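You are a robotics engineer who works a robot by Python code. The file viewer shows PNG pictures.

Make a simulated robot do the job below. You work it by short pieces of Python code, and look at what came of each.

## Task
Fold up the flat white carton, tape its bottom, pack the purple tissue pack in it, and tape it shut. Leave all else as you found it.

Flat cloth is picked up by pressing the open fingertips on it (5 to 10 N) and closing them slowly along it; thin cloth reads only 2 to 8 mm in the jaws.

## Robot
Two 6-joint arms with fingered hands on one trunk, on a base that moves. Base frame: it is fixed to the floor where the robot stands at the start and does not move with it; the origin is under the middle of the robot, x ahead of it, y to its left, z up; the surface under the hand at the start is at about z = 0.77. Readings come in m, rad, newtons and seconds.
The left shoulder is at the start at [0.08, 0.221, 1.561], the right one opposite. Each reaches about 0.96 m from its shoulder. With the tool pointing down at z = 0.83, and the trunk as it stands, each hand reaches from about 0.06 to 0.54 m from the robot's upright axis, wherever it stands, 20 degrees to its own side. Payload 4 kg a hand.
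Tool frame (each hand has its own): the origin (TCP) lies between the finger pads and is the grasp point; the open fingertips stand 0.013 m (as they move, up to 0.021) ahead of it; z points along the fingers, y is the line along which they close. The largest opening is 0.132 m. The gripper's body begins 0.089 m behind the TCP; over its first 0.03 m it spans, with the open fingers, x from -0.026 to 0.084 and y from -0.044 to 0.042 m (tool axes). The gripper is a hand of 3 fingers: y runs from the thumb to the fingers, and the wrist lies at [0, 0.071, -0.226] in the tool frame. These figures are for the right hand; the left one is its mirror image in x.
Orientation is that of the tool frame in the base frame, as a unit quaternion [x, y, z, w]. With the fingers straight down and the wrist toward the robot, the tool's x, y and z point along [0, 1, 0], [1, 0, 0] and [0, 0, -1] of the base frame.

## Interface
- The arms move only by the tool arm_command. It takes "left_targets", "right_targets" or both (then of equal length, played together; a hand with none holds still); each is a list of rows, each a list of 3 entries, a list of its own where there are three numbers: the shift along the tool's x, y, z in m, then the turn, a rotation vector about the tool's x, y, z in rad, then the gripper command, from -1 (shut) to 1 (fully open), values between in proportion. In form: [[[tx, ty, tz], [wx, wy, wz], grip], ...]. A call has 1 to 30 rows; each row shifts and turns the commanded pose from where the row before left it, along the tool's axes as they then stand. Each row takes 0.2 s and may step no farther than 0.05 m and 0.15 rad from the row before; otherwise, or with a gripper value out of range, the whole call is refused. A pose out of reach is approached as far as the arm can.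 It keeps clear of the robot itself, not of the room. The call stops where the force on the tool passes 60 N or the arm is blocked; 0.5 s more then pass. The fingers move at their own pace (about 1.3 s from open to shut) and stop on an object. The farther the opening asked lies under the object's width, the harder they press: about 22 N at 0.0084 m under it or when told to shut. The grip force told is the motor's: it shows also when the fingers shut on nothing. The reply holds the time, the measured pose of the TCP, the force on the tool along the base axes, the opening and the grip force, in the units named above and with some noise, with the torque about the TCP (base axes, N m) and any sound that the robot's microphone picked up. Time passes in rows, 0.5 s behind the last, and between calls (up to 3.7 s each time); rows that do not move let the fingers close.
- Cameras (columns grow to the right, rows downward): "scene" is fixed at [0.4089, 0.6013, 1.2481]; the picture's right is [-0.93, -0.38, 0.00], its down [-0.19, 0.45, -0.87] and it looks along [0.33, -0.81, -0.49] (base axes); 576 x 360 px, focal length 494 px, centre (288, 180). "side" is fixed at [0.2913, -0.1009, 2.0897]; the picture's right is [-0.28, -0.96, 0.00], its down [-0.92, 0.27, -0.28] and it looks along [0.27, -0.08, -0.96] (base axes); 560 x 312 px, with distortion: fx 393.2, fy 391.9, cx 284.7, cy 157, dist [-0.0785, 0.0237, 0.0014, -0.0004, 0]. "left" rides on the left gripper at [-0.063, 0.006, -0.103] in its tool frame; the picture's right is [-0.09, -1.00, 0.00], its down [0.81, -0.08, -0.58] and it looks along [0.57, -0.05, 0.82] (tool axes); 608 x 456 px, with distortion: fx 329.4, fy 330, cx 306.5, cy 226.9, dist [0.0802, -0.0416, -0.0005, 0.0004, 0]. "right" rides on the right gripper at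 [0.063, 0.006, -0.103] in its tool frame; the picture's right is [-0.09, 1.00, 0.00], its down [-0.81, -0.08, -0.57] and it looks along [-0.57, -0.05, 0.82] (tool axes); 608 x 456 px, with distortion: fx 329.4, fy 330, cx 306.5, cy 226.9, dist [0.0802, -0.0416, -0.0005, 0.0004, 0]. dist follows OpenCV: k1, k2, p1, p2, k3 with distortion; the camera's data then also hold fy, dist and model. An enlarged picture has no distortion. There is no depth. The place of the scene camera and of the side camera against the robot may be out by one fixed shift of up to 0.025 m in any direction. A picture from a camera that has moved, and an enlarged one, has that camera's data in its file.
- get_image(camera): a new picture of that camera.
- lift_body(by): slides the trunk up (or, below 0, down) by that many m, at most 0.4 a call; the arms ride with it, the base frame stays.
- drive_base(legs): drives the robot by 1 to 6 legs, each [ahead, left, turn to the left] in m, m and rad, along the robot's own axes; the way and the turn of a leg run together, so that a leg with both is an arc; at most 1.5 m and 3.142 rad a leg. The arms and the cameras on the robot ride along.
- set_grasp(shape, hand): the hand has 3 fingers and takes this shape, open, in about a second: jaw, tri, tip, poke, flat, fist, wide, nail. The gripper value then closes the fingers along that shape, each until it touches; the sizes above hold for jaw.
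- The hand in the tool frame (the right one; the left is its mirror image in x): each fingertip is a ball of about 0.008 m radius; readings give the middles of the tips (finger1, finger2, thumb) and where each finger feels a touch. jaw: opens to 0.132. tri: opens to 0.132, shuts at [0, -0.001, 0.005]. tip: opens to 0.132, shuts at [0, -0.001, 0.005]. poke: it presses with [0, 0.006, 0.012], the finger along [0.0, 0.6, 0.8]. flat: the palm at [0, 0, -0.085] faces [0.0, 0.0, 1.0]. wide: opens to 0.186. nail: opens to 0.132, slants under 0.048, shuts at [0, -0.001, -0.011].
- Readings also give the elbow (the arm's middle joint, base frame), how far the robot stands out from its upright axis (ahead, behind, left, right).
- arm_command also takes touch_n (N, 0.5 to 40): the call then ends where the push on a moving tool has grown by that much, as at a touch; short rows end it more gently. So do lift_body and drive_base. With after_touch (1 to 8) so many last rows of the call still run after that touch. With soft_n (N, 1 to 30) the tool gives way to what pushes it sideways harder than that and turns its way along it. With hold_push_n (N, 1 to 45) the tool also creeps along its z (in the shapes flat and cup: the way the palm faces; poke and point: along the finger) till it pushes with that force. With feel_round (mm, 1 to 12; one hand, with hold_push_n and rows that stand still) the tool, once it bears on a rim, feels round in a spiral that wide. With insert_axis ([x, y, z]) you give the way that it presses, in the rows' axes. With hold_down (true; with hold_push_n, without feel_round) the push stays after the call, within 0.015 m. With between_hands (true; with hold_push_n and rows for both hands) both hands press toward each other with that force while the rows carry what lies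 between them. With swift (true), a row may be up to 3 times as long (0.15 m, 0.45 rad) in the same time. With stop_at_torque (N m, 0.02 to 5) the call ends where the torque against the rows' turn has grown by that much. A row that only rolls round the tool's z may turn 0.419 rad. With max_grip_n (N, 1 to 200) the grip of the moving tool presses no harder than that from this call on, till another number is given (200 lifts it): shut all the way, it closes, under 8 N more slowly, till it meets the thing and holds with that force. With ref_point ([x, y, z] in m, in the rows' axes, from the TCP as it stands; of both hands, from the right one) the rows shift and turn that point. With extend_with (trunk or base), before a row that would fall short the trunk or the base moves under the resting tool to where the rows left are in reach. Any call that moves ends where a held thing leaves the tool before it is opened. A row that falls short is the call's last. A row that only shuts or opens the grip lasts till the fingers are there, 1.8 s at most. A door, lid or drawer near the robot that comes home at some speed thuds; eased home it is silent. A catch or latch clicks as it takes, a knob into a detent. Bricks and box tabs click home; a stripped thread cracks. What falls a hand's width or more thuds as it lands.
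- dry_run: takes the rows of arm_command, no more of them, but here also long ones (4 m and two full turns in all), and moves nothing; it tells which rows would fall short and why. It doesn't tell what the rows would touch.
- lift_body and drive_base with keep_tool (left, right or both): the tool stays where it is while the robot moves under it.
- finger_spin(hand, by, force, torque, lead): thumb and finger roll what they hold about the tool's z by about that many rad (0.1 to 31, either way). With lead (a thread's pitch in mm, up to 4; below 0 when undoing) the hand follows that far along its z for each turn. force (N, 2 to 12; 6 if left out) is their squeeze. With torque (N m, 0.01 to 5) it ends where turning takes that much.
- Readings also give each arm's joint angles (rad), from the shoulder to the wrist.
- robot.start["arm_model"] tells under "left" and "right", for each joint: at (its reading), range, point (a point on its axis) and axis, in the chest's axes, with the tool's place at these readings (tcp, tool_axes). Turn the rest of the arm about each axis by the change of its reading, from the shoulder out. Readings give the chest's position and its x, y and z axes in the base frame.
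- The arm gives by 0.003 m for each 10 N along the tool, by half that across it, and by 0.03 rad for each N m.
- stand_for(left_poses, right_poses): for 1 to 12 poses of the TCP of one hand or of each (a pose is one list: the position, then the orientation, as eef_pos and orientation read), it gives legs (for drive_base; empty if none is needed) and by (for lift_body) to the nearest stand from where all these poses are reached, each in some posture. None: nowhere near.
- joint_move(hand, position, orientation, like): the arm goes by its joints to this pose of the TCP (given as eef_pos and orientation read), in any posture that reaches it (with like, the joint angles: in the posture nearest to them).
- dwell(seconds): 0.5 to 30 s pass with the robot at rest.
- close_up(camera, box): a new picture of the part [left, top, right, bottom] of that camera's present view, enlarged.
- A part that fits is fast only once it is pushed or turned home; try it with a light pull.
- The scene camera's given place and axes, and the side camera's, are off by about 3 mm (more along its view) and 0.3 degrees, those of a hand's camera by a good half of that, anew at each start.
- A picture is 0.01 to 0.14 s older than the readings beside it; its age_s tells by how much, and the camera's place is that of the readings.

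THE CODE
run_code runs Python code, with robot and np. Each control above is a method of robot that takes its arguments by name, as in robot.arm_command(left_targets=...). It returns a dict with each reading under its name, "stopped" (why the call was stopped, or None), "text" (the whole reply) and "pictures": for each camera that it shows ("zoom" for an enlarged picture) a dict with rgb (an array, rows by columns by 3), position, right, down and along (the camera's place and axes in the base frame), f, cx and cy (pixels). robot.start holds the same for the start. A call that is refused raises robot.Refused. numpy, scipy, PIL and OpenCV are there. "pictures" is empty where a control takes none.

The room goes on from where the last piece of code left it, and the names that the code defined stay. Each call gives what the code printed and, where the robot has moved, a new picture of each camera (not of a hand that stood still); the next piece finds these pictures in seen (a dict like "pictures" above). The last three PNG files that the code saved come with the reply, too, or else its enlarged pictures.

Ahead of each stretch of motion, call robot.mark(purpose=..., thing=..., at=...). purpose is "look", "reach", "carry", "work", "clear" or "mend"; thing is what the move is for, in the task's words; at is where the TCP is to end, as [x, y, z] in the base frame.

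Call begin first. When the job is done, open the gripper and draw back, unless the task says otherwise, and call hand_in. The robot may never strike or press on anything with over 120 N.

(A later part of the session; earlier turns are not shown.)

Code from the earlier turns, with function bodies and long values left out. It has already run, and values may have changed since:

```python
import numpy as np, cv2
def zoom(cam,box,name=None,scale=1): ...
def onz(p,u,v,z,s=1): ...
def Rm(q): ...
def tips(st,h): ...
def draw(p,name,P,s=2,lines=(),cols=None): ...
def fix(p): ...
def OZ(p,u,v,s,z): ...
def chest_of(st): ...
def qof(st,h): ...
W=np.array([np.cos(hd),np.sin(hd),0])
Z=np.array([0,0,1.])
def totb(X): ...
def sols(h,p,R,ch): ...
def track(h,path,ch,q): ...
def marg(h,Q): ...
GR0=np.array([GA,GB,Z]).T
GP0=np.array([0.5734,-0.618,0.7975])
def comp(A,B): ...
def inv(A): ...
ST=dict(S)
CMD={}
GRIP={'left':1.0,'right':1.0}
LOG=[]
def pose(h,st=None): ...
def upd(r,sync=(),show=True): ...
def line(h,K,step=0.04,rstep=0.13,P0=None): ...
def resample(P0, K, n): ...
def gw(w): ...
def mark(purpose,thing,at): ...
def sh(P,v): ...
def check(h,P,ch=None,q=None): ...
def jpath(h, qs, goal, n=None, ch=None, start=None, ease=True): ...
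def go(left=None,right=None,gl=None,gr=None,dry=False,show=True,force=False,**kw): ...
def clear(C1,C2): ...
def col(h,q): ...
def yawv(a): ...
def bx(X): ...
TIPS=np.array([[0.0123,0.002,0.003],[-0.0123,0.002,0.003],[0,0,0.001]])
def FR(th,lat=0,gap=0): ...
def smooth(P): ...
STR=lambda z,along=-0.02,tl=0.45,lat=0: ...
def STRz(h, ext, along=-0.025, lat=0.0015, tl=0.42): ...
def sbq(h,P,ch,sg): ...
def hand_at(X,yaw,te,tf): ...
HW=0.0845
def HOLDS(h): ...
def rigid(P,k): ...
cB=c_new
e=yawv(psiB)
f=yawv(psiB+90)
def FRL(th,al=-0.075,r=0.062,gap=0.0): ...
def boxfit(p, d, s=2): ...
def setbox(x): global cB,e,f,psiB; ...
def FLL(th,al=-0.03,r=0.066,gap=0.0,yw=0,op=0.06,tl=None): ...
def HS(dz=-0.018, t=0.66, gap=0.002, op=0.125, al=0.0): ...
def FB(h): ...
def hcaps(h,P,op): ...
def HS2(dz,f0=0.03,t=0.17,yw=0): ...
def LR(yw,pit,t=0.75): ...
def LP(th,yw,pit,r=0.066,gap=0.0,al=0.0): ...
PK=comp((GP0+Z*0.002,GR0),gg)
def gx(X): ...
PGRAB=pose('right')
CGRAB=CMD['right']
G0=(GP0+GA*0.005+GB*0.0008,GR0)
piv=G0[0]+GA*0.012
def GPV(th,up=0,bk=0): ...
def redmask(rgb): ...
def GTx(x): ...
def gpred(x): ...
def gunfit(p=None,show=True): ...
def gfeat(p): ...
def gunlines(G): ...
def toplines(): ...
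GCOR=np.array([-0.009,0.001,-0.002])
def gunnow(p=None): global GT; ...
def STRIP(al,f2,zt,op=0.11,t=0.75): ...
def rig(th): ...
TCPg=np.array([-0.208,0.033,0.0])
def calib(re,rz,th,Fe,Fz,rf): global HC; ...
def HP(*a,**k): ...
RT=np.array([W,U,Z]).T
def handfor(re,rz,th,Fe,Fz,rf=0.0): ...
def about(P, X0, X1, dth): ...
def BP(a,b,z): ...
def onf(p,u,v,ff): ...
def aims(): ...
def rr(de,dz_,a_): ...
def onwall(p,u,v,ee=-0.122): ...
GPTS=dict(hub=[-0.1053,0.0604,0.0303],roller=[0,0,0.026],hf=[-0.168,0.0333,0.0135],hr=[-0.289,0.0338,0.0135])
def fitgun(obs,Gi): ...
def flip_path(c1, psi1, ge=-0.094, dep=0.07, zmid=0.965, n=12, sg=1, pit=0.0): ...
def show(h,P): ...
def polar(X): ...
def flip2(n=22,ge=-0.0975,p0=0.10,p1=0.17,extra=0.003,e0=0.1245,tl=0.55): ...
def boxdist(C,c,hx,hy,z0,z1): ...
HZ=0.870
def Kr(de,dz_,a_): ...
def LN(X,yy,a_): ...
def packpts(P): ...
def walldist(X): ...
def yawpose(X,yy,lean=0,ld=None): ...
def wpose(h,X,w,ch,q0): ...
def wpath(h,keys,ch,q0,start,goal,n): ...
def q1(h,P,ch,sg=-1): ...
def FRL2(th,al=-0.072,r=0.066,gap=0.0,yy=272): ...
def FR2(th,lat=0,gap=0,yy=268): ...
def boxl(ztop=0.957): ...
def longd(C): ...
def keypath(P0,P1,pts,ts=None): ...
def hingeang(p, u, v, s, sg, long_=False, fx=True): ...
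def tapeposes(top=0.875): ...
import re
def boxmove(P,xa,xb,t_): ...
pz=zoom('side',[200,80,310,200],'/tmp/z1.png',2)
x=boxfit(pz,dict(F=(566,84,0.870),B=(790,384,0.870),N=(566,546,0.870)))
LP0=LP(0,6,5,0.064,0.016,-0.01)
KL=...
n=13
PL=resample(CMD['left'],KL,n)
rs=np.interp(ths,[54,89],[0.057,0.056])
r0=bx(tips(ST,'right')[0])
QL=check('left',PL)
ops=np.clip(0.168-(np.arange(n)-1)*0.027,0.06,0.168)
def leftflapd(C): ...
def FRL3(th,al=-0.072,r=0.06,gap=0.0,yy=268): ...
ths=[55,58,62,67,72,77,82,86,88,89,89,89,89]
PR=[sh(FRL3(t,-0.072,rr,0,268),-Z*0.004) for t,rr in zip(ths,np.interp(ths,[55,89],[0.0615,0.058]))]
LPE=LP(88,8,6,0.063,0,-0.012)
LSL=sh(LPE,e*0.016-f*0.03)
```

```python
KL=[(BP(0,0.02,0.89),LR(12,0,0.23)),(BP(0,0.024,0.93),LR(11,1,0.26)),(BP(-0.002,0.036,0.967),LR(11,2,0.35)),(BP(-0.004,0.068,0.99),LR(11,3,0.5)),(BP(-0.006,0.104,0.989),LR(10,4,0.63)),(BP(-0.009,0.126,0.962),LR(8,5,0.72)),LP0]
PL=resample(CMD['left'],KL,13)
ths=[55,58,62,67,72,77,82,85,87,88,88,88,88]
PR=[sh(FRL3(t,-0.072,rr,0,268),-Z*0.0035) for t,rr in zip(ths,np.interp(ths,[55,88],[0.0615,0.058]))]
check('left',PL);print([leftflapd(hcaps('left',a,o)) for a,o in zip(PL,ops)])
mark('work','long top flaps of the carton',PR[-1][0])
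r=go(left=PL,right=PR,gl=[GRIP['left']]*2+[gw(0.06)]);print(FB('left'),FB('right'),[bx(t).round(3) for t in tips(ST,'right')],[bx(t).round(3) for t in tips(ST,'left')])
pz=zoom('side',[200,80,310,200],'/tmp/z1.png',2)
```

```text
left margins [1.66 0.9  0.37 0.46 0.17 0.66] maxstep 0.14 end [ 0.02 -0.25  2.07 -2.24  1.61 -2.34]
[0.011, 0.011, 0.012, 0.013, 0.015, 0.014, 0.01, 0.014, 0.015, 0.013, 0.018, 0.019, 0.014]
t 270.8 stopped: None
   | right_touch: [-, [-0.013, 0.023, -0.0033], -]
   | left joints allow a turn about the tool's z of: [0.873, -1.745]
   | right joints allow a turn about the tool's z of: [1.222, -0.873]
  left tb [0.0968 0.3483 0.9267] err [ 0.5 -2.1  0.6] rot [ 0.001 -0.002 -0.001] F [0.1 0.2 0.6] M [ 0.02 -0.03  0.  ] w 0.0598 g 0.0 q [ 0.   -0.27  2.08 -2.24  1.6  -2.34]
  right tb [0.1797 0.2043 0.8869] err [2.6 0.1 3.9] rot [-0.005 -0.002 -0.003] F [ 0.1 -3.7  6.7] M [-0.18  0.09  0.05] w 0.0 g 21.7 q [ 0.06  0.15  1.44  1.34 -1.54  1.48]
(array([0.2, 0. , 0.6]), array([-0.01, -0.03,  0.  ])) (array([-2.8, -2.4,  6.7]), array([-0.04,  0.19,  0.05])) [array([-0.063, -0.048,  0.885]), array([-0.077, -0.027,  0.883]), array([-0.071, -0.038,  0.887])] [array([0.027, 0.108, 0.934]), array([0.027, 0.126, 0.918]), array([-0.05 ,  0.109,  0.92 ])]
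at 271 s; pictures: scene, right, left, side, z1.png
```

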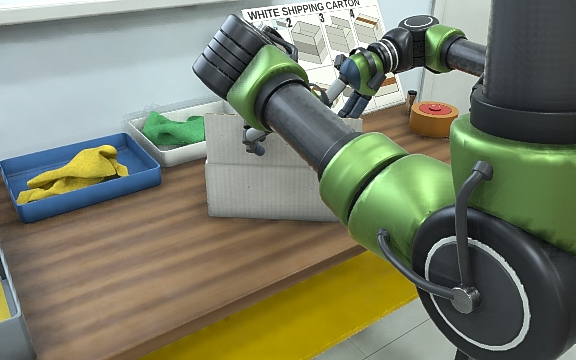

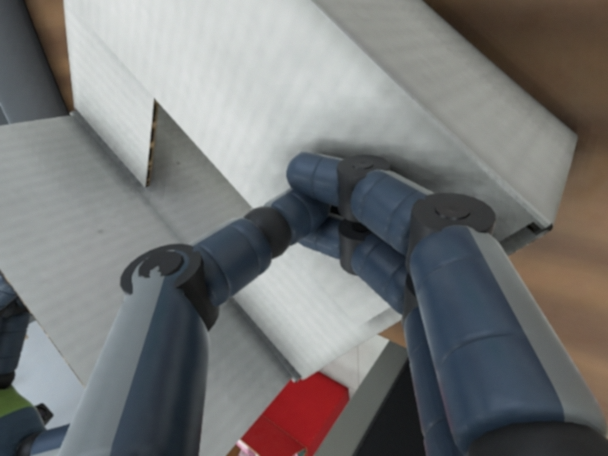

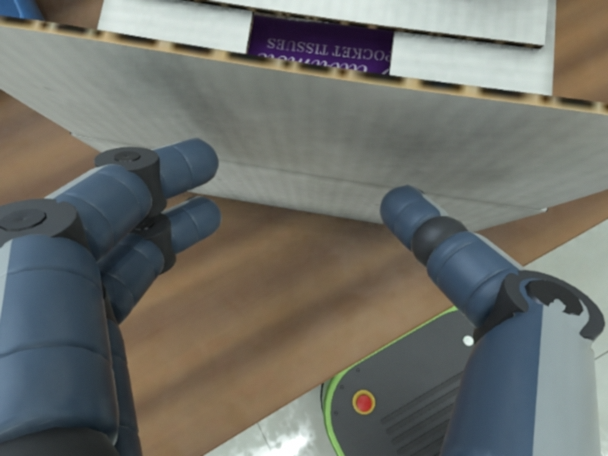

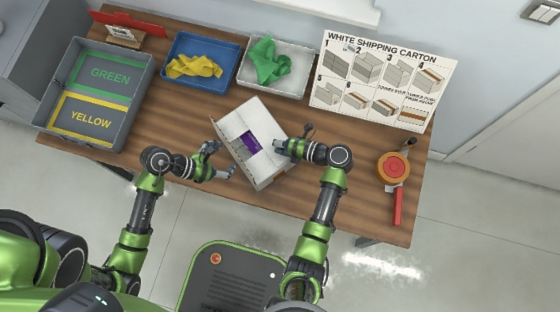

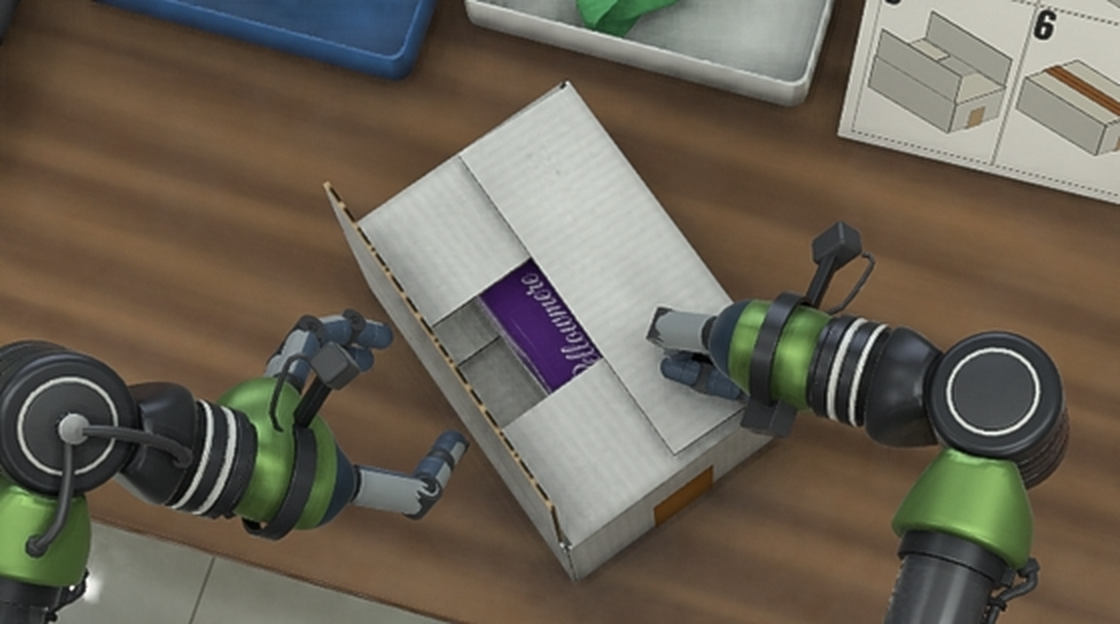

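```python
ths=[0,6,14,23,33,44,55,66,76,83,88]
PL=[sh(LP(t,8,6,rr,0.004 if t==0 else 0,-0.012),-Z*0.0015) for t,rr in zip(ths,np.interp(ths,[0,30,88],[0.068,0.072,0.063]))]
PR=[sh(CMD['right'],-Z*0.003)]*len(PL)
check('left',PL);print([round(float(clear(hcaps('right',a,0),hcaps('left',b,0.06))),3) for a,b in zip(PR,PL)])
mark('work','left long top flap of the carton',PL[-1][0])
r=go(left=PL,right=PR);print(FB('left'),FB('right'),[bx(t).round(3) for t in tips(ST,'right')],[bx(t).round(3) for t in tips(ST,'left')])
pz=zoom('side',[200,80,310,200],'/tmp/z1.png',2)
```

```text
left margins [1.67 0.91 0.46 0.56 0.44 0.73] maxstep 0.06 end [-0.2  -0.04  1.76 -2.3   1.36 -2.27]
[0.112, 0.101, 0.092, 0.081, 0.069, 0.058, 0.049, 0.042, 0.039, 0.038, 0.021]
t 273.5 stopped: None
   | left_touch: [-, -, [0.0058, -0.0446, 0.0136]]
   | right_touch: [-, [-0.0121, 0.0218, -0.0036], -]
   | left joints allow a turn about the tool's z of: [0.873, -1.571]
   | right joints allow a turn about the tool's z of: [1.222, -0.873]
  left tb [0.1763 0.281  0.8927] err [-1.8 -0.4  4.6] rot [-0.006 -0.    -0.005] F [-2.7  2.   6.2] M [-0.2   0.11 -0.13] w 0.0623 g 0.1 q [-0.2  -0.05  1.78 -2.3   1.36 -2.26]
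  right tb [0.181  0.2037 0.8857] err [ 3.9 -0.5  5.7] rot [-0.007 -0.008 -0.   ] F [ 3.2 -0.6  9.1] M [-0.14  0.07  0.11] w 0.0 g 21.8 q [ 0.06  0.15  1.43  1.34 -1.53  1.47]
(array([-0.2,  3.3,  6.2]), array([-0.04,  0.22, -0.13])) (array([ 1.6, -2.8,  9.1]), array([-0.03,  0.15,  0.11])) [array([-0.062, -0.049,  0.884]), array([-0.076, -0.029,  0.883]), array([-0.07 , -0.039,  0.886])] [array([0.025, 0.005, 0.901]), array([0.025, 0.023, 0.884]), array([-0.053,  0.003,  0.885])]
at 274 s; pictures: scene, left, side, z1.png
```

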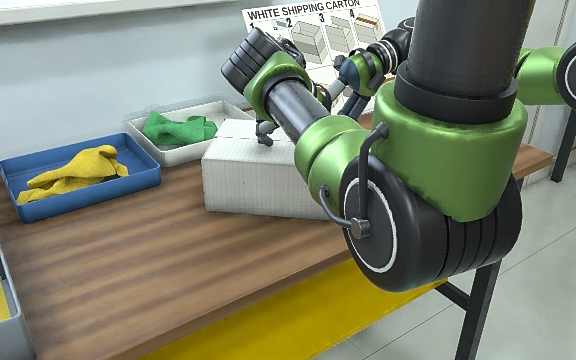

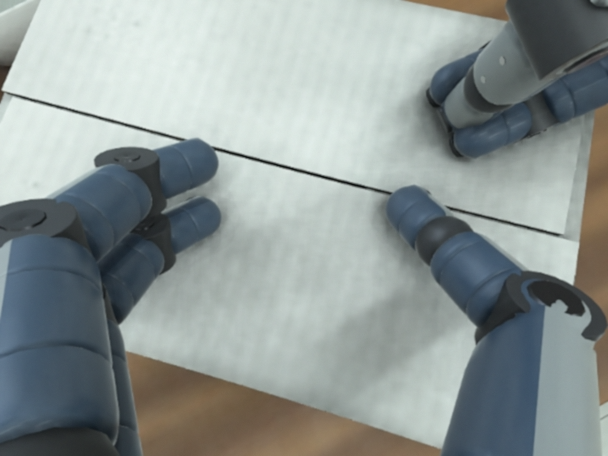

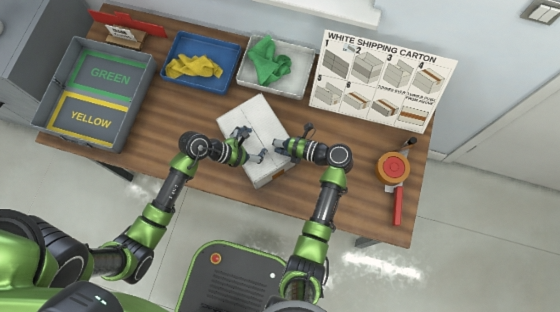

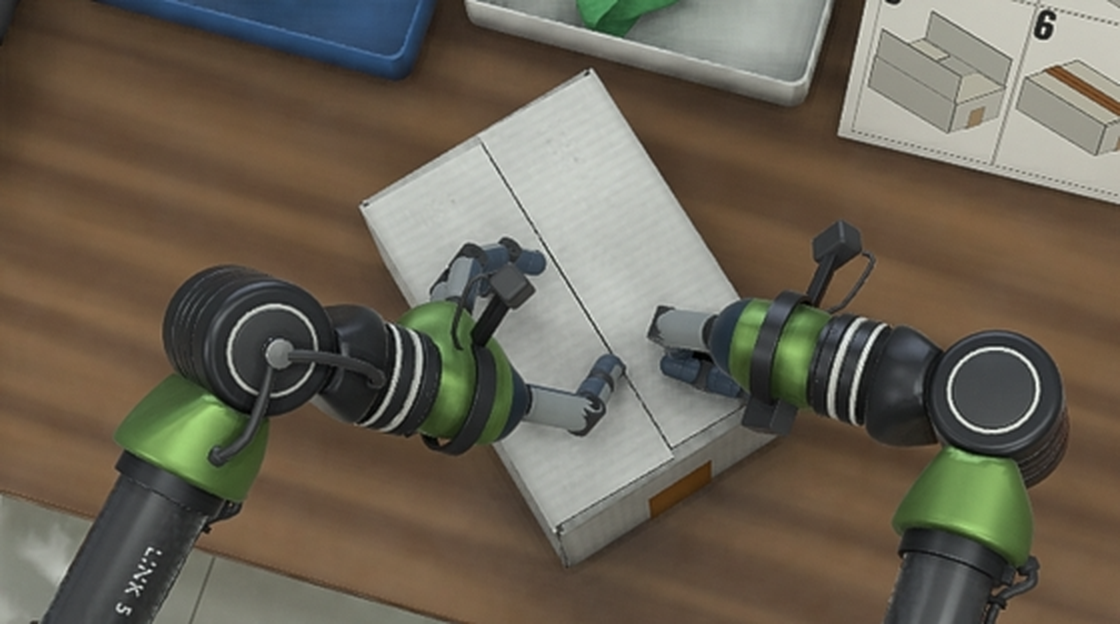

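```python
x=boxfit(pz,dict(F=(591,69,0.874),A=(360,207,0.874),N=(558,533,0.874)))
for nm,u,v,z in[('seam far',480,139,0.876),('seam near',673,452,0.876),('Nbot',567,568,0.768),('Bbot',783,437,0.768)]: print(nm,totb(OZ(pz,u,v,2,z)).round(4))
setbox(x);xcur=x.copy();ZT=0.875
print([bx(OZ(pz,u,v,2,0.876)).round(4) for u,v in[(480,139),(673,452)]])
print([bx(t).round(3) for t in tips(ST,'right')],[bx(t).round(3) for t in tips(ST,'left')])
pl=seen['left'];print([bx(onz(pl,u,v,0.877)).round(4) for u,v in[(3,92),(300,170),(563,236),(579,241)]])
def tapecheck(dz=0):
    K=tapeposes();ch=chest_of(ST);ch=(ch[0]+Z*dz,ch[1]);q=q1('right',K[4],ch)
    if q is None: return None
    Qa=track('right',[K[3],K[2],K[1],K[0]],ch,q);Qb=track('right',line('right',K[5:],P0=K[4]),ch,q)
    if Qa is None or Qb is None: return None
    Q_=np.vstack([Qa,Qb]);return marg('right',Q_).round(2),round(float(min(col('right',q) for q in Q_)),3),Q_[:,5].max().round(2)
for dz in(0.02,0,-0.025): print(dz,tapecheck(dz))
```

```text
centre [0.2025 0.281 ] psi 47.0 phi 92.3 res 0.0018
seam far [0.2866 0.3699 0.876 ]
seam near [0.12   0.1916 0.876 ]
Nbot [0.0518 0.2468 0.768 ]
Bbot [0.1775 0.1333 0.768 ]
[array([ 0.1224, -0.001 ,  0.876 ]), array([-0.1216, -0.0006,  0.876 ])]
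[array([-0.063, -0.046,  0.884]), array([-0.077, -0.026,  0.883]), array([-0.071, -0.036,  0.886])] [array([0.021, 0.014, 0.901]), array([0.019, 0.032, 0.884]), array([-0.057,  0.007,  0.885])]
[array([0.1242, 0.0019, 0.877 ]), array([-0.0088,  0.0017,  0.877 ]), array([-0.1134,  0.0018,  0.877 ]), array([-0.1192,  0.0022,  0.877 ])]
0.02 None
0 (array([ 1.12,  0.82, -0.11,  0.99,  0.22,  0.09]), 0.032, np.float64(2.91))
-0.025 (array([1.12, 0.82, 0.06, 0.98, 0.24, 0.07]), 0.033, np.float64(2.93))
at 274 s; pictures: none, as the robot has not moved
```

```python
Pn=sh(CMD['left'],e*0.004-f*0.016-Z*0.0045)
print(clear(hcaps('right',pose('right'),0),hcaps('left',sh(pose('left'),e*0.004-f*0.016),0.06)))
PL=[sh(CMD['left'],e*0.002-f*0.008+Z*0.0003),sh(CMD['left'],e*0.004-f*0.017+Z*0.0003),sh(CMD['left'],e*0.004-f*0.017-Z*0.002),Pn]
mark('work','long top flaps of the carton',Pn[0])
r=go(left=PL);print(FB('left'),FB('right'),[bx(t).round(3) for t in tips(ST,'left')])
pz=zoom('side',[200,80,310,200],'/tmp/z1.png',2)
pg=zoom('side',[355,125,435,235],'/tmp/g1.png',2)
pgs=zoom('scene',[395,80,535,160],'/tmp/g2.png',2)
```

```text
0.010172225138362462
t 274.7 stopped: None
   | left_touch: [-, [0.0151, 0.0405, 0.0137], [0.0046, -0.0426, 0.0142]]
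   | right_touch: [-, [-0.0118, 0.0227, -0.0042], -]
   | left joints allow a turn about the tool's z of: [0.873, -1.571]
  left tb [0.1919 0.272  0.8925] err [-0.5 -1.4  8.9] rot [-0.009 -0.009 -0.005] F [-2.3  1.5 13.4] M [-0.19  0.12 -0.05] w 0.0598 g 0.1 q [-0.21 -0.01  1.73 -2.3   1.34 -2.26]
  right tb [0.1806 0.2038 0.8857] err [ 3.5 -0.4  5.7] rot [-0.004 -0.008 -0.003] F [ 3.3 -0.3  8.7] M [-0.11  0.05  0.06] w 0.0 g 22.0 q [ 0.06  0.16  1.43  1.34 -1.53  1.47]
(array([-0.4,  2.7, 13.4]), array([-0.05,  0.22, -0.05])) (array([ 2. , -2.6,  8.7]), array([-0.04,  0.11,  0.06])) [array([ 0.025, -0.003,  0.901]), array([0.024, 0.014, 0.884]), array([-0.051, -0.009,  0.886])]
at 275 s; pictures: scene, left, side, z1.png, g1.png, g2.png
```

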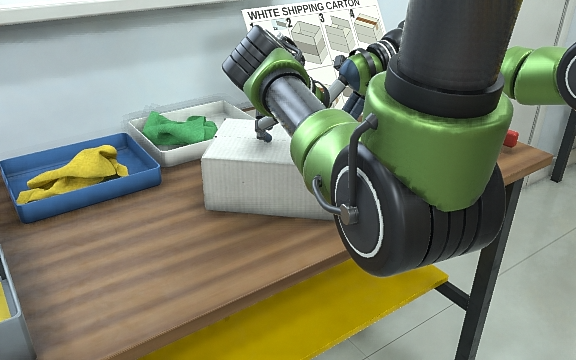

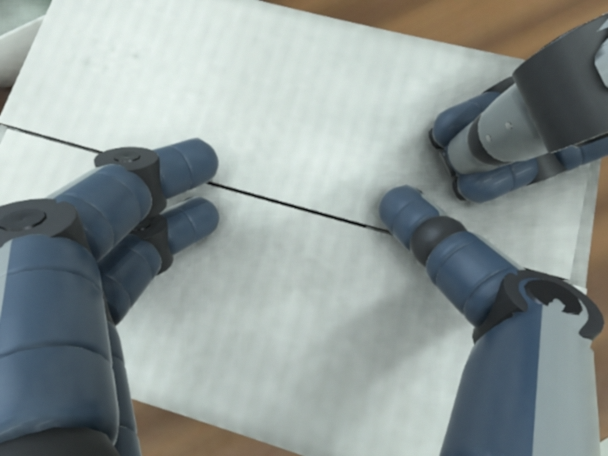

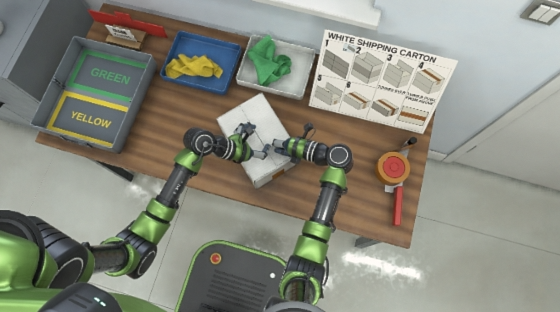

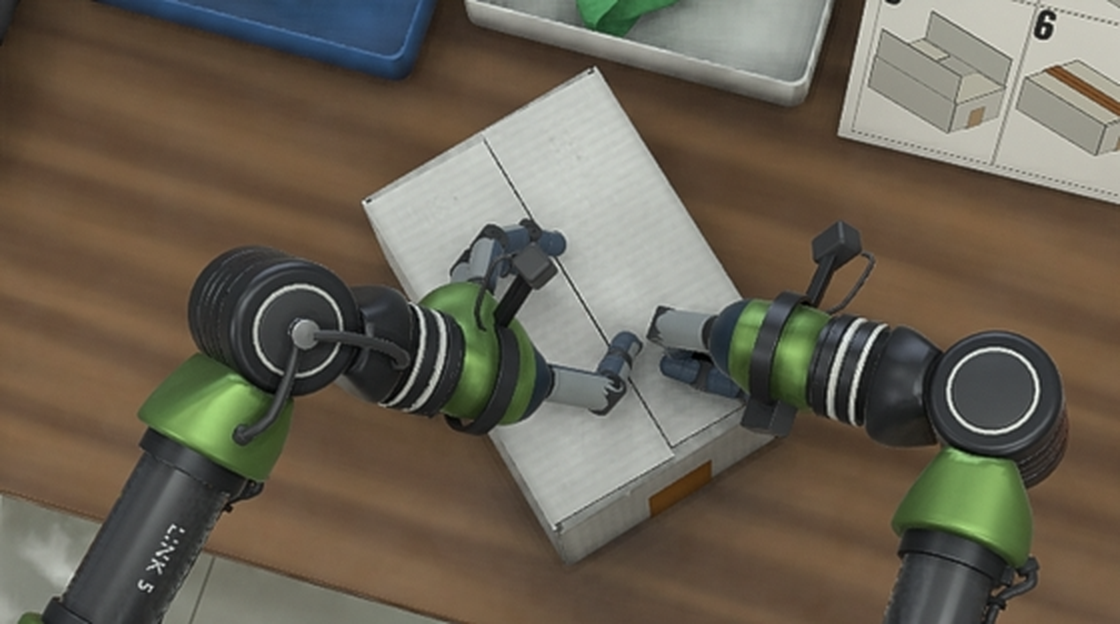

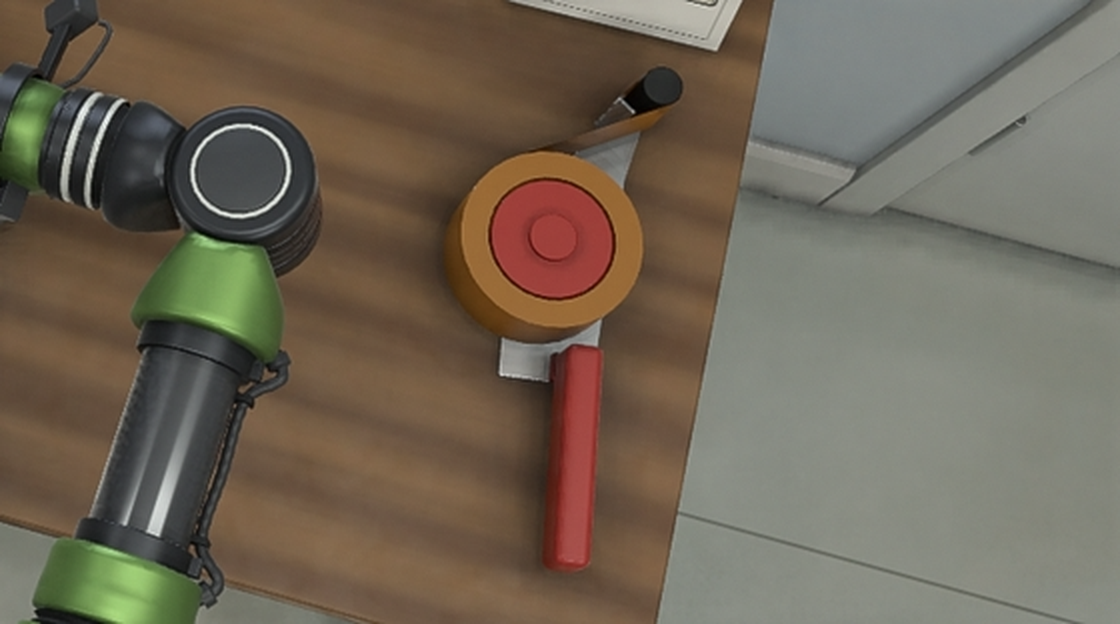

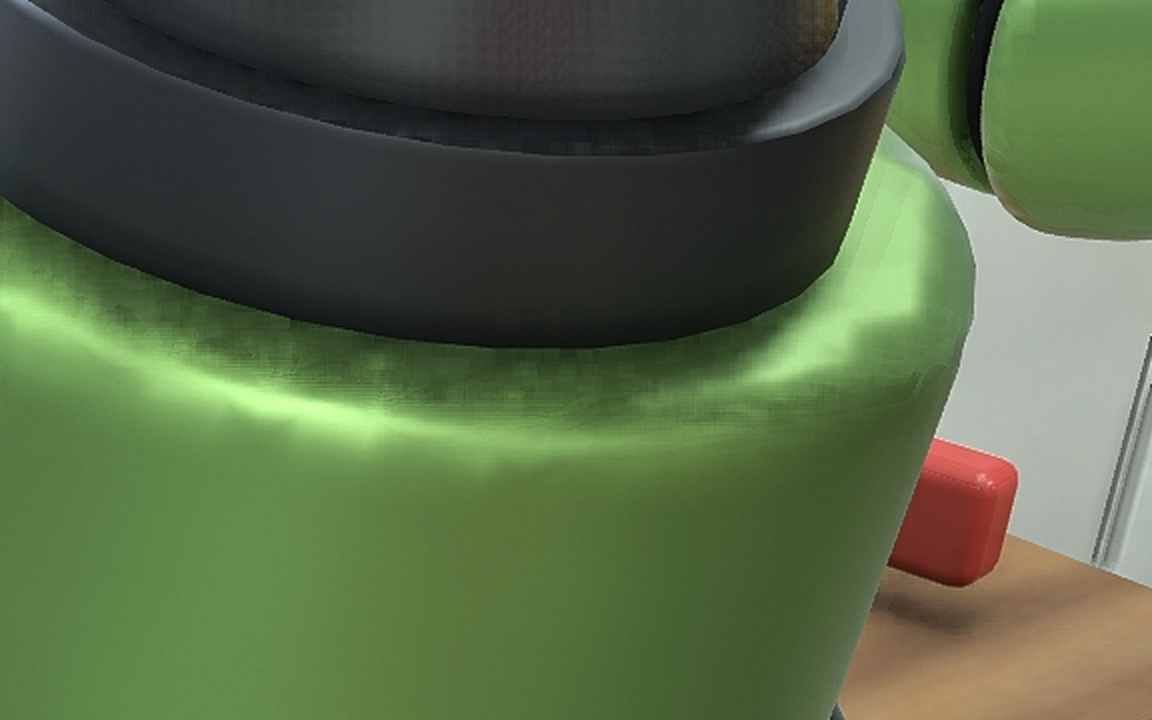

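```python
print(GPTS);print('PK',gx(PK[0]),'CGRAB',gx(CGRAB[0]),'PGRAB',gx(PGRAB[0]),'G0',gx(G0[0]),'piv',gx(piv))
print((GR0.T@PK[1]).round(3),(GR0.T@CGRAB[1]).round(3))
for nm,u,v,z in[('roller',662,87,0.7975+0.026),('roll',552,238,0.7975+0.026),('h rear L',549,568,0.8135),('h rear R',590,569,0.8135),('h front L',566,349,0.8135),('h front R',603,350,0.8135)]: print(nm,gx(OZ(pg,u,v,2,z)))
draw(fix(pg),'/tmp/d.png',[PK[0]],2,gunlines((GP0,GR0)))
print(GCOR)
for i,l in enumerate(LOG):
    c=re.search(r'clock: (.*)',l)
    if 48<i<72:
        g=lambda k:re.search(k+r': (.*)',l).group(1)
        Rr=Rm(eval(g('right_orientation')))
        print(i,c.group(1),totb(np.array(eval(g('right_eef_pos')))),(RT.T@Rr[:,0]).round(2),g('right_gripper_width'),(np.array(eval(g('right_contact_force')))@RT).round(1),eval(g('chest position'))[2],totb(np.array(eval(g('left_eef_pos')))))
```

```text
{'hub': [-0.1053, 0.0604, 0.0303], 'roller': [0, 0, 0.026], 'hf': [-0.168, 0.0333, 0.0135], 'hr': [-0.289, 0.0338, 0.0135]}
PK [-0.207   0.0325  0.002 ] CGRAB [-0.2013  0.0299  0.002 ] PGRAB [-0.203   0.0339  0.002 ] G0 [0.005  0.0008 0.    ] piv [ 0.017   0.0008 -0.0295]
[[ 0.287 -0.     0.958]
 [-0.    -1.     0.   ]
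 [ 0.958  0.    -0.287]] [[ 0.287 -0.     0.958]
 [-0.    -1.     0.   ]
 [ 0.958  0.    -0.287]]
roller [ 0.0034 -0.0114  0.026 ]
roll [-0.0986  0.0526  0.026 ]
h rear L [-0.2924  0.0468  0.016 ]
h rear R [-0.2905  0.0233  0.016 ]
h front L [-0.1628  0.0401  0.016 ]
h front R [-0.1611  0.0183  0.016 ]
[-0.009  0.001 -0.002]
49 155.2 [ 0.1138 -0.2184  0.883 ] [0.28 0.05 0.96] 0.0643 [-0.5  0.3  0. ] 1.4102 [0.1984 0.284  0.9756]
50 156.6 [ 0.1406 -0.216   0.7986] [0.28 0.05 0.96] 0.0643 [-0.3 -0.6  1.6] 1.4102 [0.1987 0.2843 0.9755]
51 159.3 [ 0.1405 -0.2162  0.7995] [0.28 0.05 0.96] 0.0173 [1.  1.9 0.1] 1.4107 [0.199  0.2845 0.9757]
52 161.3 [ 0.1965 -0.2053  0.9598] [0.82 0.14 0.55] 0.0177 [ 0.6  0.5 -4.6] 1.411 [0.199  0.284  0.9756]
53 163.3 [ 0.1976 -0.2065  1.0372] [0.82 0.14 0.56] 0.0175 [ 0.  -0.8 -4.2] 1.4905 [0.1983 0.2829 0.975 ]
54 168.1 [0.3308 0.4252 1.1202] [ 0.7  -0.66 -0.27] 0.0175 [ 0.3 -0.6 -3.3] 1.4893 [0.1993 0.2859 0.9764]
55 170.5 [0.3028 0.3979 1.117 ] [ 0.7  -0.66 -0.27] 0.0176 [ 1.   1.6 -4.1] 1.4893 [0.1994 0.2861 0.9766]
56 172.3 [0.2951 0.388  1.1305] [ 0.7  -0.66 -0.27] 0.0175 [ 3.6  3.  -3.8] 1.4893 [0.1995 0.2857 0.9762]
57 174.2 [0.2962 0.3893 1.1182] [ 0.69 -0.68 -0.27] 0.0173 [ 3.   4.5 -4. ] 1.4893 [0.199  0.2858 0.9766]
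58 177.1 [0.2889 0.3818 1.1743] [ 0.69 -0.67 -0.26] 0.0179 [ 4.1  4.4 -1. ] 1.4893 [0.1989 0.2857 0.9766]
59 179.1 [0.2647 0.3538 1.1761] [ 0.69 -0.67 -0.26] 0.018 [-0.1  1.   3. ] 1.489 [0.1983 0.2838 0.9766]
60 180.8 [0.2626 0.3555 1.1742] [ 0.69 -0.67 -0.27] 0.0184 [0.8 0.2 0.6] 1.4892 [0.1248 0.3011 0.9752]
61 184.0 [0.1327 0.2093 1.1679] [ 0.77 -0.59 -0.26] 0.0181 [-0.1  0.8  1.4] 1.49 [0.1252 0.3009 0.975 ]
62 186.5 [0.0416 0.1153 1.1402] [ 0.8  -0.55 -0.23] 0.0185 [0.1 0.9 3.7] 1.4884 [0.1245 0.2981 0.9756]
63 190.9 [0.0134 0.0821 1.0971] [ 0.87 -0.47 -0.14] 0.0183 [ 1.  -0.3 -2.6] 1.4884 [0.1248 0.2983 0.9756]
64 193.0 [0.0076 0.0758 1.0955] [ 0.85 -0.5  -0.18] 0.0175 [ 0.4  0.3 -4.1] 1.4884 [0.1248 0.2983 0.9756]
65 194.9 [0.0135 0.0789 1.0953] [ 0.86 -0.48 -0.16] 0.0187 [-0.8 -0.3 -3.5] 1.4901 [0.1257 0.2995 0.9739]
66 196.4 [0.0136 0.082  1.0818] [ 0.87 -0.48 -0.14] 0.019 [-3.3 -3.2 -3.1] 1.4904 [0.1254 0.2999 0.9739]
67 198.0 [0.0028 0.07   1.0461] [ 0.88 -0.47 -0.12] 0.0191 [-2.9 -3.3 -3.2] 1.4904 [0.1254 0.2999 0.9739]
68 200.1 [0.0403 0.1111 1.0882] [ 0.85 -0.5  -0.19] 0.0191 [-5.9 -5.3 -1.1] 1.4895 [0.1252 0.2997 0.9739]
69 205.2 [ 0.1878 -0.2073  1.0276] [0.8  0.13 0.59] 0.0172 [ 0.8  1.1 -4.1] 1.4882 [0.3186 0.4651 1.1087]
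70 206.7 [ 0.1871 -0.2082  0.9614] [0.8  0.14 0.59] 0.0173 [-0.9  0.  -5.2] 1.4217 [0.3188 0.4661 1.043 ]
71 209.5 [ 0.1389 -0.221   0.799 ] [0.27 0.04 0.96] 0.0178 [-1.4 -0.9  0. ] 1.4209 [0.3187 0.4665 1.0428]
at 275 s; pictures: d.png
```

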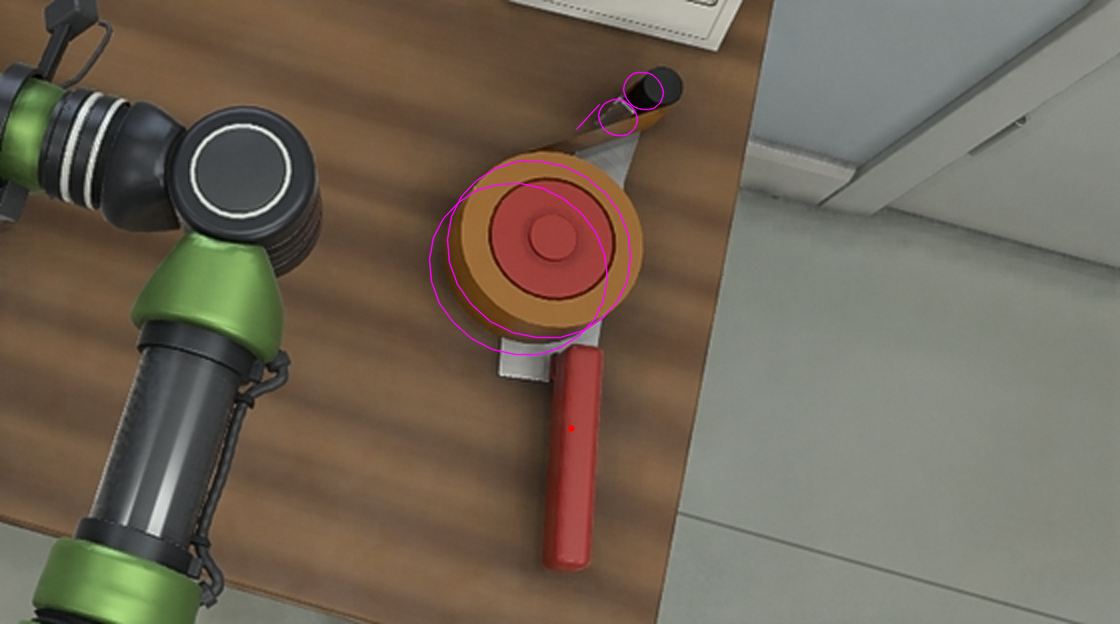

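```python
G1=(GP0+GR0@[0.0034,-0.0114,0],GR0@Rz(np.radians(-2.5)));GA1,GB1=G1[1][:,0],G1[1][:,1]
RG=GR0.T@CGRAB[1]
CG2=(G1[0]+G1[1]@[-0.2045,0.029,0.002],G1[1]@RG)
pre2=sh(CG2,-GA1*0.022+Z*0.075)
ch=chest_of(ST);ch2=(ch[0]-Z*0.022,ch[1])
qg=q1('right',CG2,ch2);qp=q1('right',pre2,ch);print(qg.round(2),qp.round(2))
P0=CMD['right'];Pup=sh(P0,-f*0.02-e*0.005+Z*0.035)
qu=track('right',[Pup],ch,qof(ST,'right'))[0]
PJ=jpath('right',[qu,qp],pre2,start=Pup)
PR=[sh(P0,Z*0.012-f*0.003),Pup]+PJ
QR=check('right',PR);print(len(PR));print([totb(P[0]).round(3).tolist() for P in PR])
print([round(float(boxdist(hcaps('right',P,0.065),cB,0.1255,0.0855,0.768,0.876)),3) for P in PR])
gunC=[(G1[0]+G1[1]@[-0.105,0.06,-0.02],G1[0]+G1[1]@[-0.105,0.06,0.0],0.058),(G1[0]+G1[1]@[-0.16,0.033,0],G1[0]+G1[1]@[-0.285,0.033,0],0.02)]
print([round(float(clear(hcaps('right',P,0.065),gunC)),3) for P in PR])
```

```text
[ 1.    0.27  0.84  1.24 -1.72 -0.33] [ 1.05  0.16  1.17  1.26 -1.83 -0.13]
right margins [0.82 1.31 0.77 1.52 0.18 1.46] maxstep 0.17 end [ 1.05  0.16  1.17  1.26 -1.83 -0.13]
13
[[0.179, 0.202, 0.892], [0.188, 0.187, 0.915], [0.201, 0.15, 0.906], [0.211, 0.111, 0.898], [0.217, 0.072, 0.891], [0.22, 0.032, 0.885], [0.219, -0.008, 0.88], [0.213, -0.048, 0.876], [0.204, -0.088, 0.873], [0.19, -0.126, 0.872], [0.172, -0.162, 0.872], [0.15, -0.196, 0.872], [0.123, -0.226, 0.874]]
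[-0.022, 0.001, 0.008, 0.034, 0.044, 0.068, 0.097, 0.131, 0.166, 0.201, 0.237, 0.272, 0.305]
[0.259, 0.252, 0.214, 0.176, 0.139, 0.105, 0.069, 0.036, 0.015, 0.005, 0.019, 0.032, 0.049]
at 275 s; pictures: none, as the robot has not moved
```

```python
n=len(PJ);PJ2=[sh(P,Z*0.042*np.sin(np.pi*(i+1)/n)**0.8-W*0.02*np.sin(np.pi*((i+1)/n)**1.6)) if i<n-1 else P for i,P in enumerate(PJ)]
PR=resample(CMD['right'],[sh(P0,Z*0.012-f*0.003),Pup]+PJ2,14)
QR=check('right',PR);print([round(float(boxdist(hcaps('right',P,0.065 if i>3 else 0),cB,0.1255,0.0855,0.768,0.876)),3) for i,P in enumerate(PR)])
cl=[round(float(clear(hcaps('right',P,0.065),gunC)),3) for P in PR];print(cl)
assert min(cl)>0.02 and marg('right',QR).min()>0.03
mark('reach','tape gun',pre2[0])
r=go(right=PR,gr=[-1]*5+[gw(0.065)]);print(FB('left'))
```

```text
right margins [0.82 1.26 0.77 1.52 0.17 1.48] maxstep 0.19 end [ 1.05  0.16  1.17  1.26 -1.83 -0.13]
[0.015, 0.024, 0.03, 0.049, 0.07, 0.088, 0.112, 0.138, 0.166, 0.193, 0.222, 0.25, 0.279, 0.305]
[0.253, 0.23, 0.202, 0.175, 0.15, 0.122, 0.095, 0.074, 0.058, 0.045, 0.042, 0.05, 0.046, 0.049]
t 278.9 stopped: None
   | left_touch: [-, [0.0166, 0.0384, 0.0138], [0.005, -0.0431, 0.0143]]
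   | right joints allow a turn about the tool's z of: [2.967, -2.793]
  left tb [0.1923 0.2723 0.8924] err [-0.2 -1.1  8.8] rot [-0.011 -0.005 -0.004] F [-2.6  2.5 14.6] M [-0.14  0.1   0.  ] w 0.0594 g 0.1 q [-0.21 -0.01  1.73 -2.3   1.35 -2.26]
  right tb [ 0.1257 -0.2276  0.8738] err [ 2.5 -1.8 -0.7] rot [ 0.002 -0.004 -0.001] F [ 0.1  0.1 -0.1] M [ 0.    0.01 -0.02] w 0.0646 g 0.0 q [ 1.05  0.16  1.18  1.27 -1.83 -0.13]
(array([ 0. ,  3.6, 14.6]), array([-0.03,  0.17,  0.  ]))
at 279 s; pictures: scene, right, side
```

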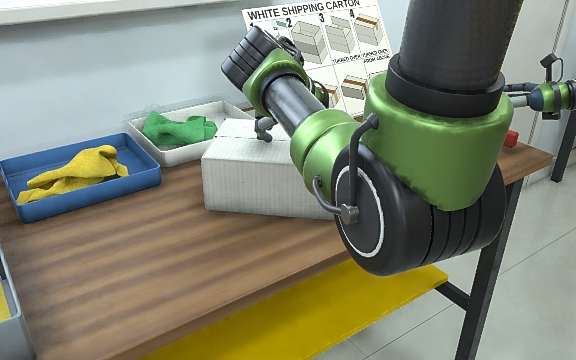

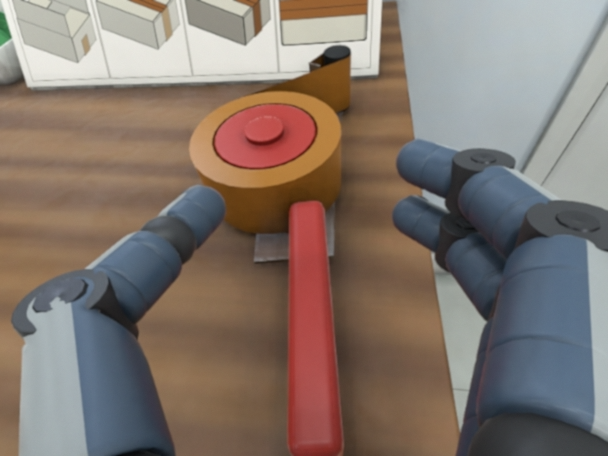

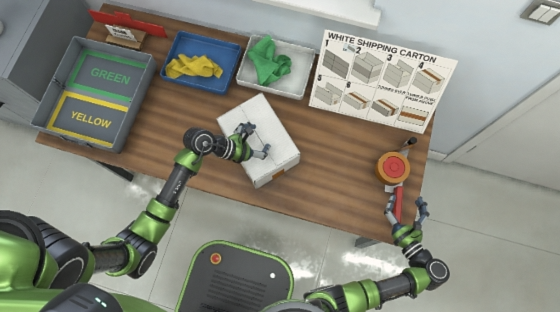

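```python
pr=seen['right'];g1=lambda X:(G1[1].T@(np.asarray(X)-G1[0])).round(4)
for nm,u,v,z in[('hub',264,126,0.7975+0.0303),('roller',337,51,0.7975+0.026),('hf',307,205,0.811),('hr',316,446,0.811)]: print(nm,g1(onz(pr,u,v,z)),GPTS[nm])
print('tcp',g1(pose('right')[0]),g1(CMD['right'][0]))
mark('reach','tape gun',pre2[0]-Z*0.022)
r=robot.lift_body(by=-0.022,keep_tool='left')
CMD['right']=sh(CMD['right'],-Z*0.022)
upd(r);print(FB('left'),ST['chest position'],g1(pose('right')[0]),[bx(t).round(3) for t in tips(ST,'left')])
```

```text
hub [-0.1048  0.0576  0.0303] [-0.1053, 0.0604, 0.0303]
roller [ 0.0021 -0.0021  0.026 ] [0, 0, 0.026]
hf [-0.1669  0.0305  0.0135] [-0.168, 0.0333, 0.0135]
hr [-0.2912  0.0304  0.0135] [-0.289, 0.0338, 0.0135]
tcp [-0.2243  0.0269  0.0763] [-0.2265  0.029   0.077 ]
t 280.0 stopped: None
   | left_touch: [-, [0.0163, 0.0381, 0.0149], [0.0048, -0.0423, 0.0138]]
  left tb [0.1921 0.2725 0.8927] err [-0.4 -0.9  9.1] rot [-0.011 -0.005 -0.004] F [-2.1  3.3 13.4] M [-0.18  0.13 -0.04] w 0.0597 g 0.0 q [-0.21 -0.01  1.78 -2.31  1.39 -2.22]
  right tb [ 0.1251 -0.2269  0.8528] err [ 1.9 -1.1  0.3] rot [ 0.002 -0.004 -0.001] F [ 0.9 -0.7  0.9] M [ 0.01 -0.03  0.01] w 0.0646 g 0.1 q [ 1.05  0.16  1.17  1.27 -1.83 -0.13]
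(array([ 1. ,  3.8, 13.4]), array([-0.02,  0.22, -0.04])) [0.227, 0.1634, 1.4011] [-0.2248  0.0277  0.0553] [array([ 0.025, -0.003,  0.901]), array([0.023, 0.015, 0.884]), array([-0.051, -0.009,  0.887])]
at 280 s; pictures: scene, right, side
```

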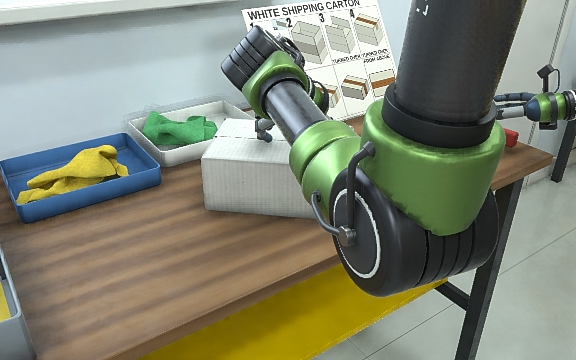

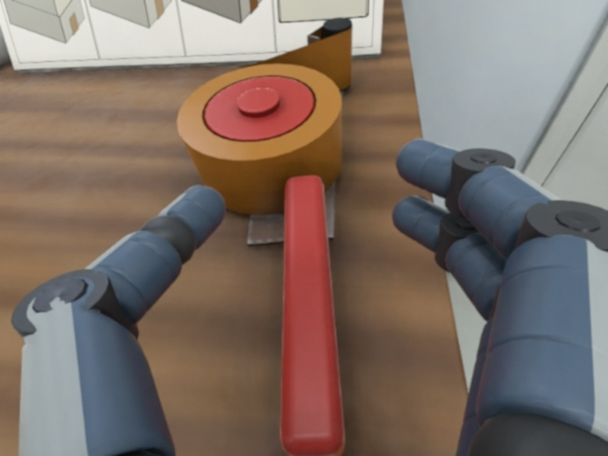

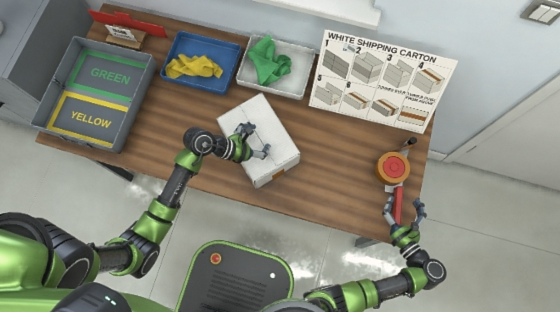

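```python
PR=[sh(CG2,-GA1*0.019+Z*0.03),sh(CG2,-GA1*0.014+Z*0.01),sh(CG2,-GA1*0.009+Z*0.001),sh(CG2,-GA1*0.003),CG2,CG2]
check('right',PR)
mark('reach','tape gun',CG2[0])
r=go(right=PR+[CG2],gr=[gw(0.065)]*6+[-1]);print(g1(pose('right')[0]))
PGRAB2=pose('right')
gunfit()
```

```text
right margins [0.83 1.34 0.43 1.62 0.21 2.67] maxstep 0.12 end [ 1.    0.27  0.83  1.24 -1.71 -0.33]
t 283.7 stopped: None
   | left_mean force: [-0.44, 3.11, 13.64]
   | left_touch: [-, [0.0154, 0.0378, 0.0145], [0.005, -0.043, 0.0135]]
   | right_mean force: [-0.96, -0.04, -0.24]
   | right_touch: [[0.0111, 0.0048, 0.0048], [-0.0121, 0.0056, 0.0066], [0.0001, -0.0159, 0.0048]]
   | right joints allow a turn about the tool's z of: [3.142, -2.618]
  left tb [0.1921 0.2722 0.8926] err [-0.3 -1.2  9. ] rot [-0.009 -0.008  0.001] F [-2.8  2.8 14.5] M [-0.17  0.1  -0.01] w 0.0597 g 0.1 q [-0.21 -0.01  1.78 -2.31  1.38 -2.22]
  right tb [ 0.1463 -0.2248  0.8007] err [ 1.3 -1.9  1.2] rot [ 0.002 -0.004 -0.001] F [ 0.3 -1.1  0.5] M [-0.02  0.02  0.  ] w 0.0173 g 21.6 q [ 1.01  0.27  0.84  1.24 -1.72 -0.33]
[-0.2035  0.027   0.0032]
in-hand rot deg [-0.8  1.5 -2.4] shift mm [-0.7 -0.3 -4.5] res 0.9 roller in tool [0.0626 0.0284 0.1975]
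at 284 s; pictures: scene, right, side
```

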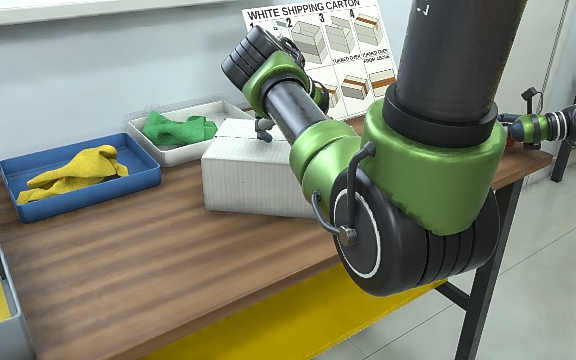

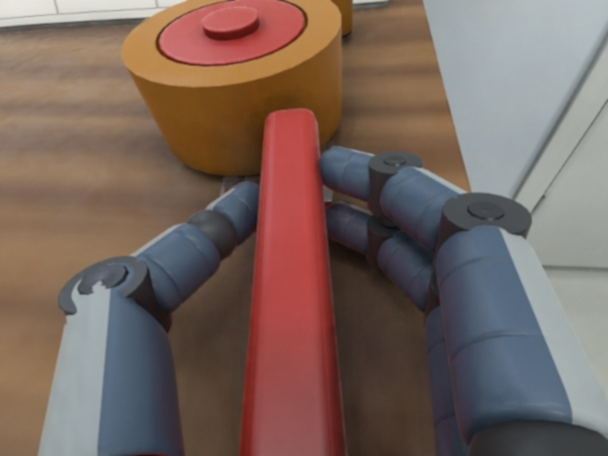

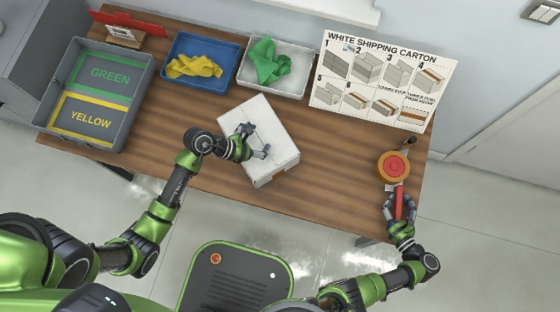

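```python
x=boxfit(pz,dict(F=(595,67,0.874),A=(362,203,0.874),N=(558,531,0.874)));setbox(x);xcur=x.copy()
pl=seen['left'];print('seam',[bx(onz(pl,u,v,0.877)).round(4) for u,v in[(0,124),(210,183),(388,232)]],[bx(OZ(pz,u,v,2,0.876)).round(4) for u,v in[(483,135),(673,451)]])
print(re.search(r'right_touch: (.*)',LOG[51]).group(1),re.search(r'right_touch: (.*)',LOG[52]).group(1),re.search(r'right_touch: (.*)',LOG[54]).group(1))
HC=(np.array([0.0,-0.0,0.002]),RG.copy())
CG2c=CMD['right'];piv1=G1[0]+G1[1]@[0.016,-0.002,-0.0295]
def PV(th,up=0,bk=0):
    R=rv(GB1*np.radians(th));return piv1+R@(CG2c[0]-piv1)+Z*up-GA1*bk,R@CG2c[1]
GTn=inv(comp((TCPg,np.eye(3)),HC))
def gunC_(P):
    G=comp(P,GTn);g=lambda *a:G[0]+G[1]@np.array(a)
    return [(g(0,0,-0.02),g(0,0,0.02),0.014),(g(-0.105,0.06,-0.005),g(-0.105,0.06,0.005),0.058),(g(-0.011,0.022,-0.02),g(-0.011,0.022,0.02),0.008),(g(0,0,-0.028),g(-0.17,0.02,-0.028),0.008)]
ch=chest_of(ST);TOP=0.876
PRE=HP(0.166,TOP-0.05,0,0,0)
KA_=[PV(t_,u_) for t_,u_ in[(5,0),(12,0),(19,0.001),(26,0.003),(33,0.01),(39,0.025),(44,0.045)]]
QA=check('right',KA_);qe=q1('right',PRE,ch);print(qe.round(2))
def vert(ee,ff,zz,dyaw,pit=90):
    G=(BP(ee,ff,zz),Rz(np.radians(dyaw))@rig(0));return comp(G,inv(GTn))
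for V in(vert(0.12,-0.09,0.915,-45),vert(0.162,-0.025,0.89,-12),vert(0.0,-0.24,0.9,-100)):
    print(totb(V[0]).round(3),[q.round(2) for q in sols('right',*V,ch)])
print([np.array(eval(re.search(r'right_joint angles: (.*)',LOG[i]).group(1))).round(2) for i in(52,54)])
```

```text
centre [0.2041 0.2804] psi 46.6 phi 92.3 res 0.0018
seam [array([0.1255, 0.0014, 0.877 ]), array([0.0308, 0.0015, 0.877 ]), array([-0.0455,  0.0014,  0.877 ])] [array([ 0.1232, -0.0014,  0.876 ]), array([-0.1217, -0.0003,  0.876 ])]
[[0.0122, 0.0109, 0.0053], [-0.0121, 0.0113, 0.0051], [-0.0003, -0.0109, 0.0034]] [[0.0111, 0.0116, 0.0049], [-0.0118, 0.0116, 0.0046], [-0.0006, -0.0108, 0.0041]] [[0.0122, 0.0109, 0.0051], [-0.0121, 0.0106, 0.0051], [-0.0003, -0.0109, 0.0041]]
right margins [ 0.89  1.34  0.64  1.66 -0.03  2.01] maxstep 0.23 end [ 0.67  0.48  1.49  0.93 -2.04  0.99]
[-0.43  1.03  0.67  0.54 -1.1   2.75]
[0.385 0.305 1.123] [array([-0.32,  0.92,  1.15,  0.03, -1.33, -2.74]), array([-0.32,  0.92,  1.15, -3.11,  1.33,  0.4 ])]
[0.362 0.398 1.098] [array([-0.4 ,  1.06,  0.79,  0.38, -1.21,  3.03]), array([-0.4 ,  1.06,  0.79, -2.76,  1.21, -0.11])]
[0.396 0.088 1.108] [array([-0.12,  0.79,  1.38, -0.46, -1.56, -2.13]), array([-0.12,  0.79,  1.37,  2.68,  1.56,  1.01])]
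[array([ 0.73,  0.34,  0.  ,  1.56,  0.95, -2.02,  0.84]), array([-0.45,  0.96,  0.  ,  0.82,  0.47, -1.18,  2.83])]
at 284 s; pictures: none, as the robot has not moved
```

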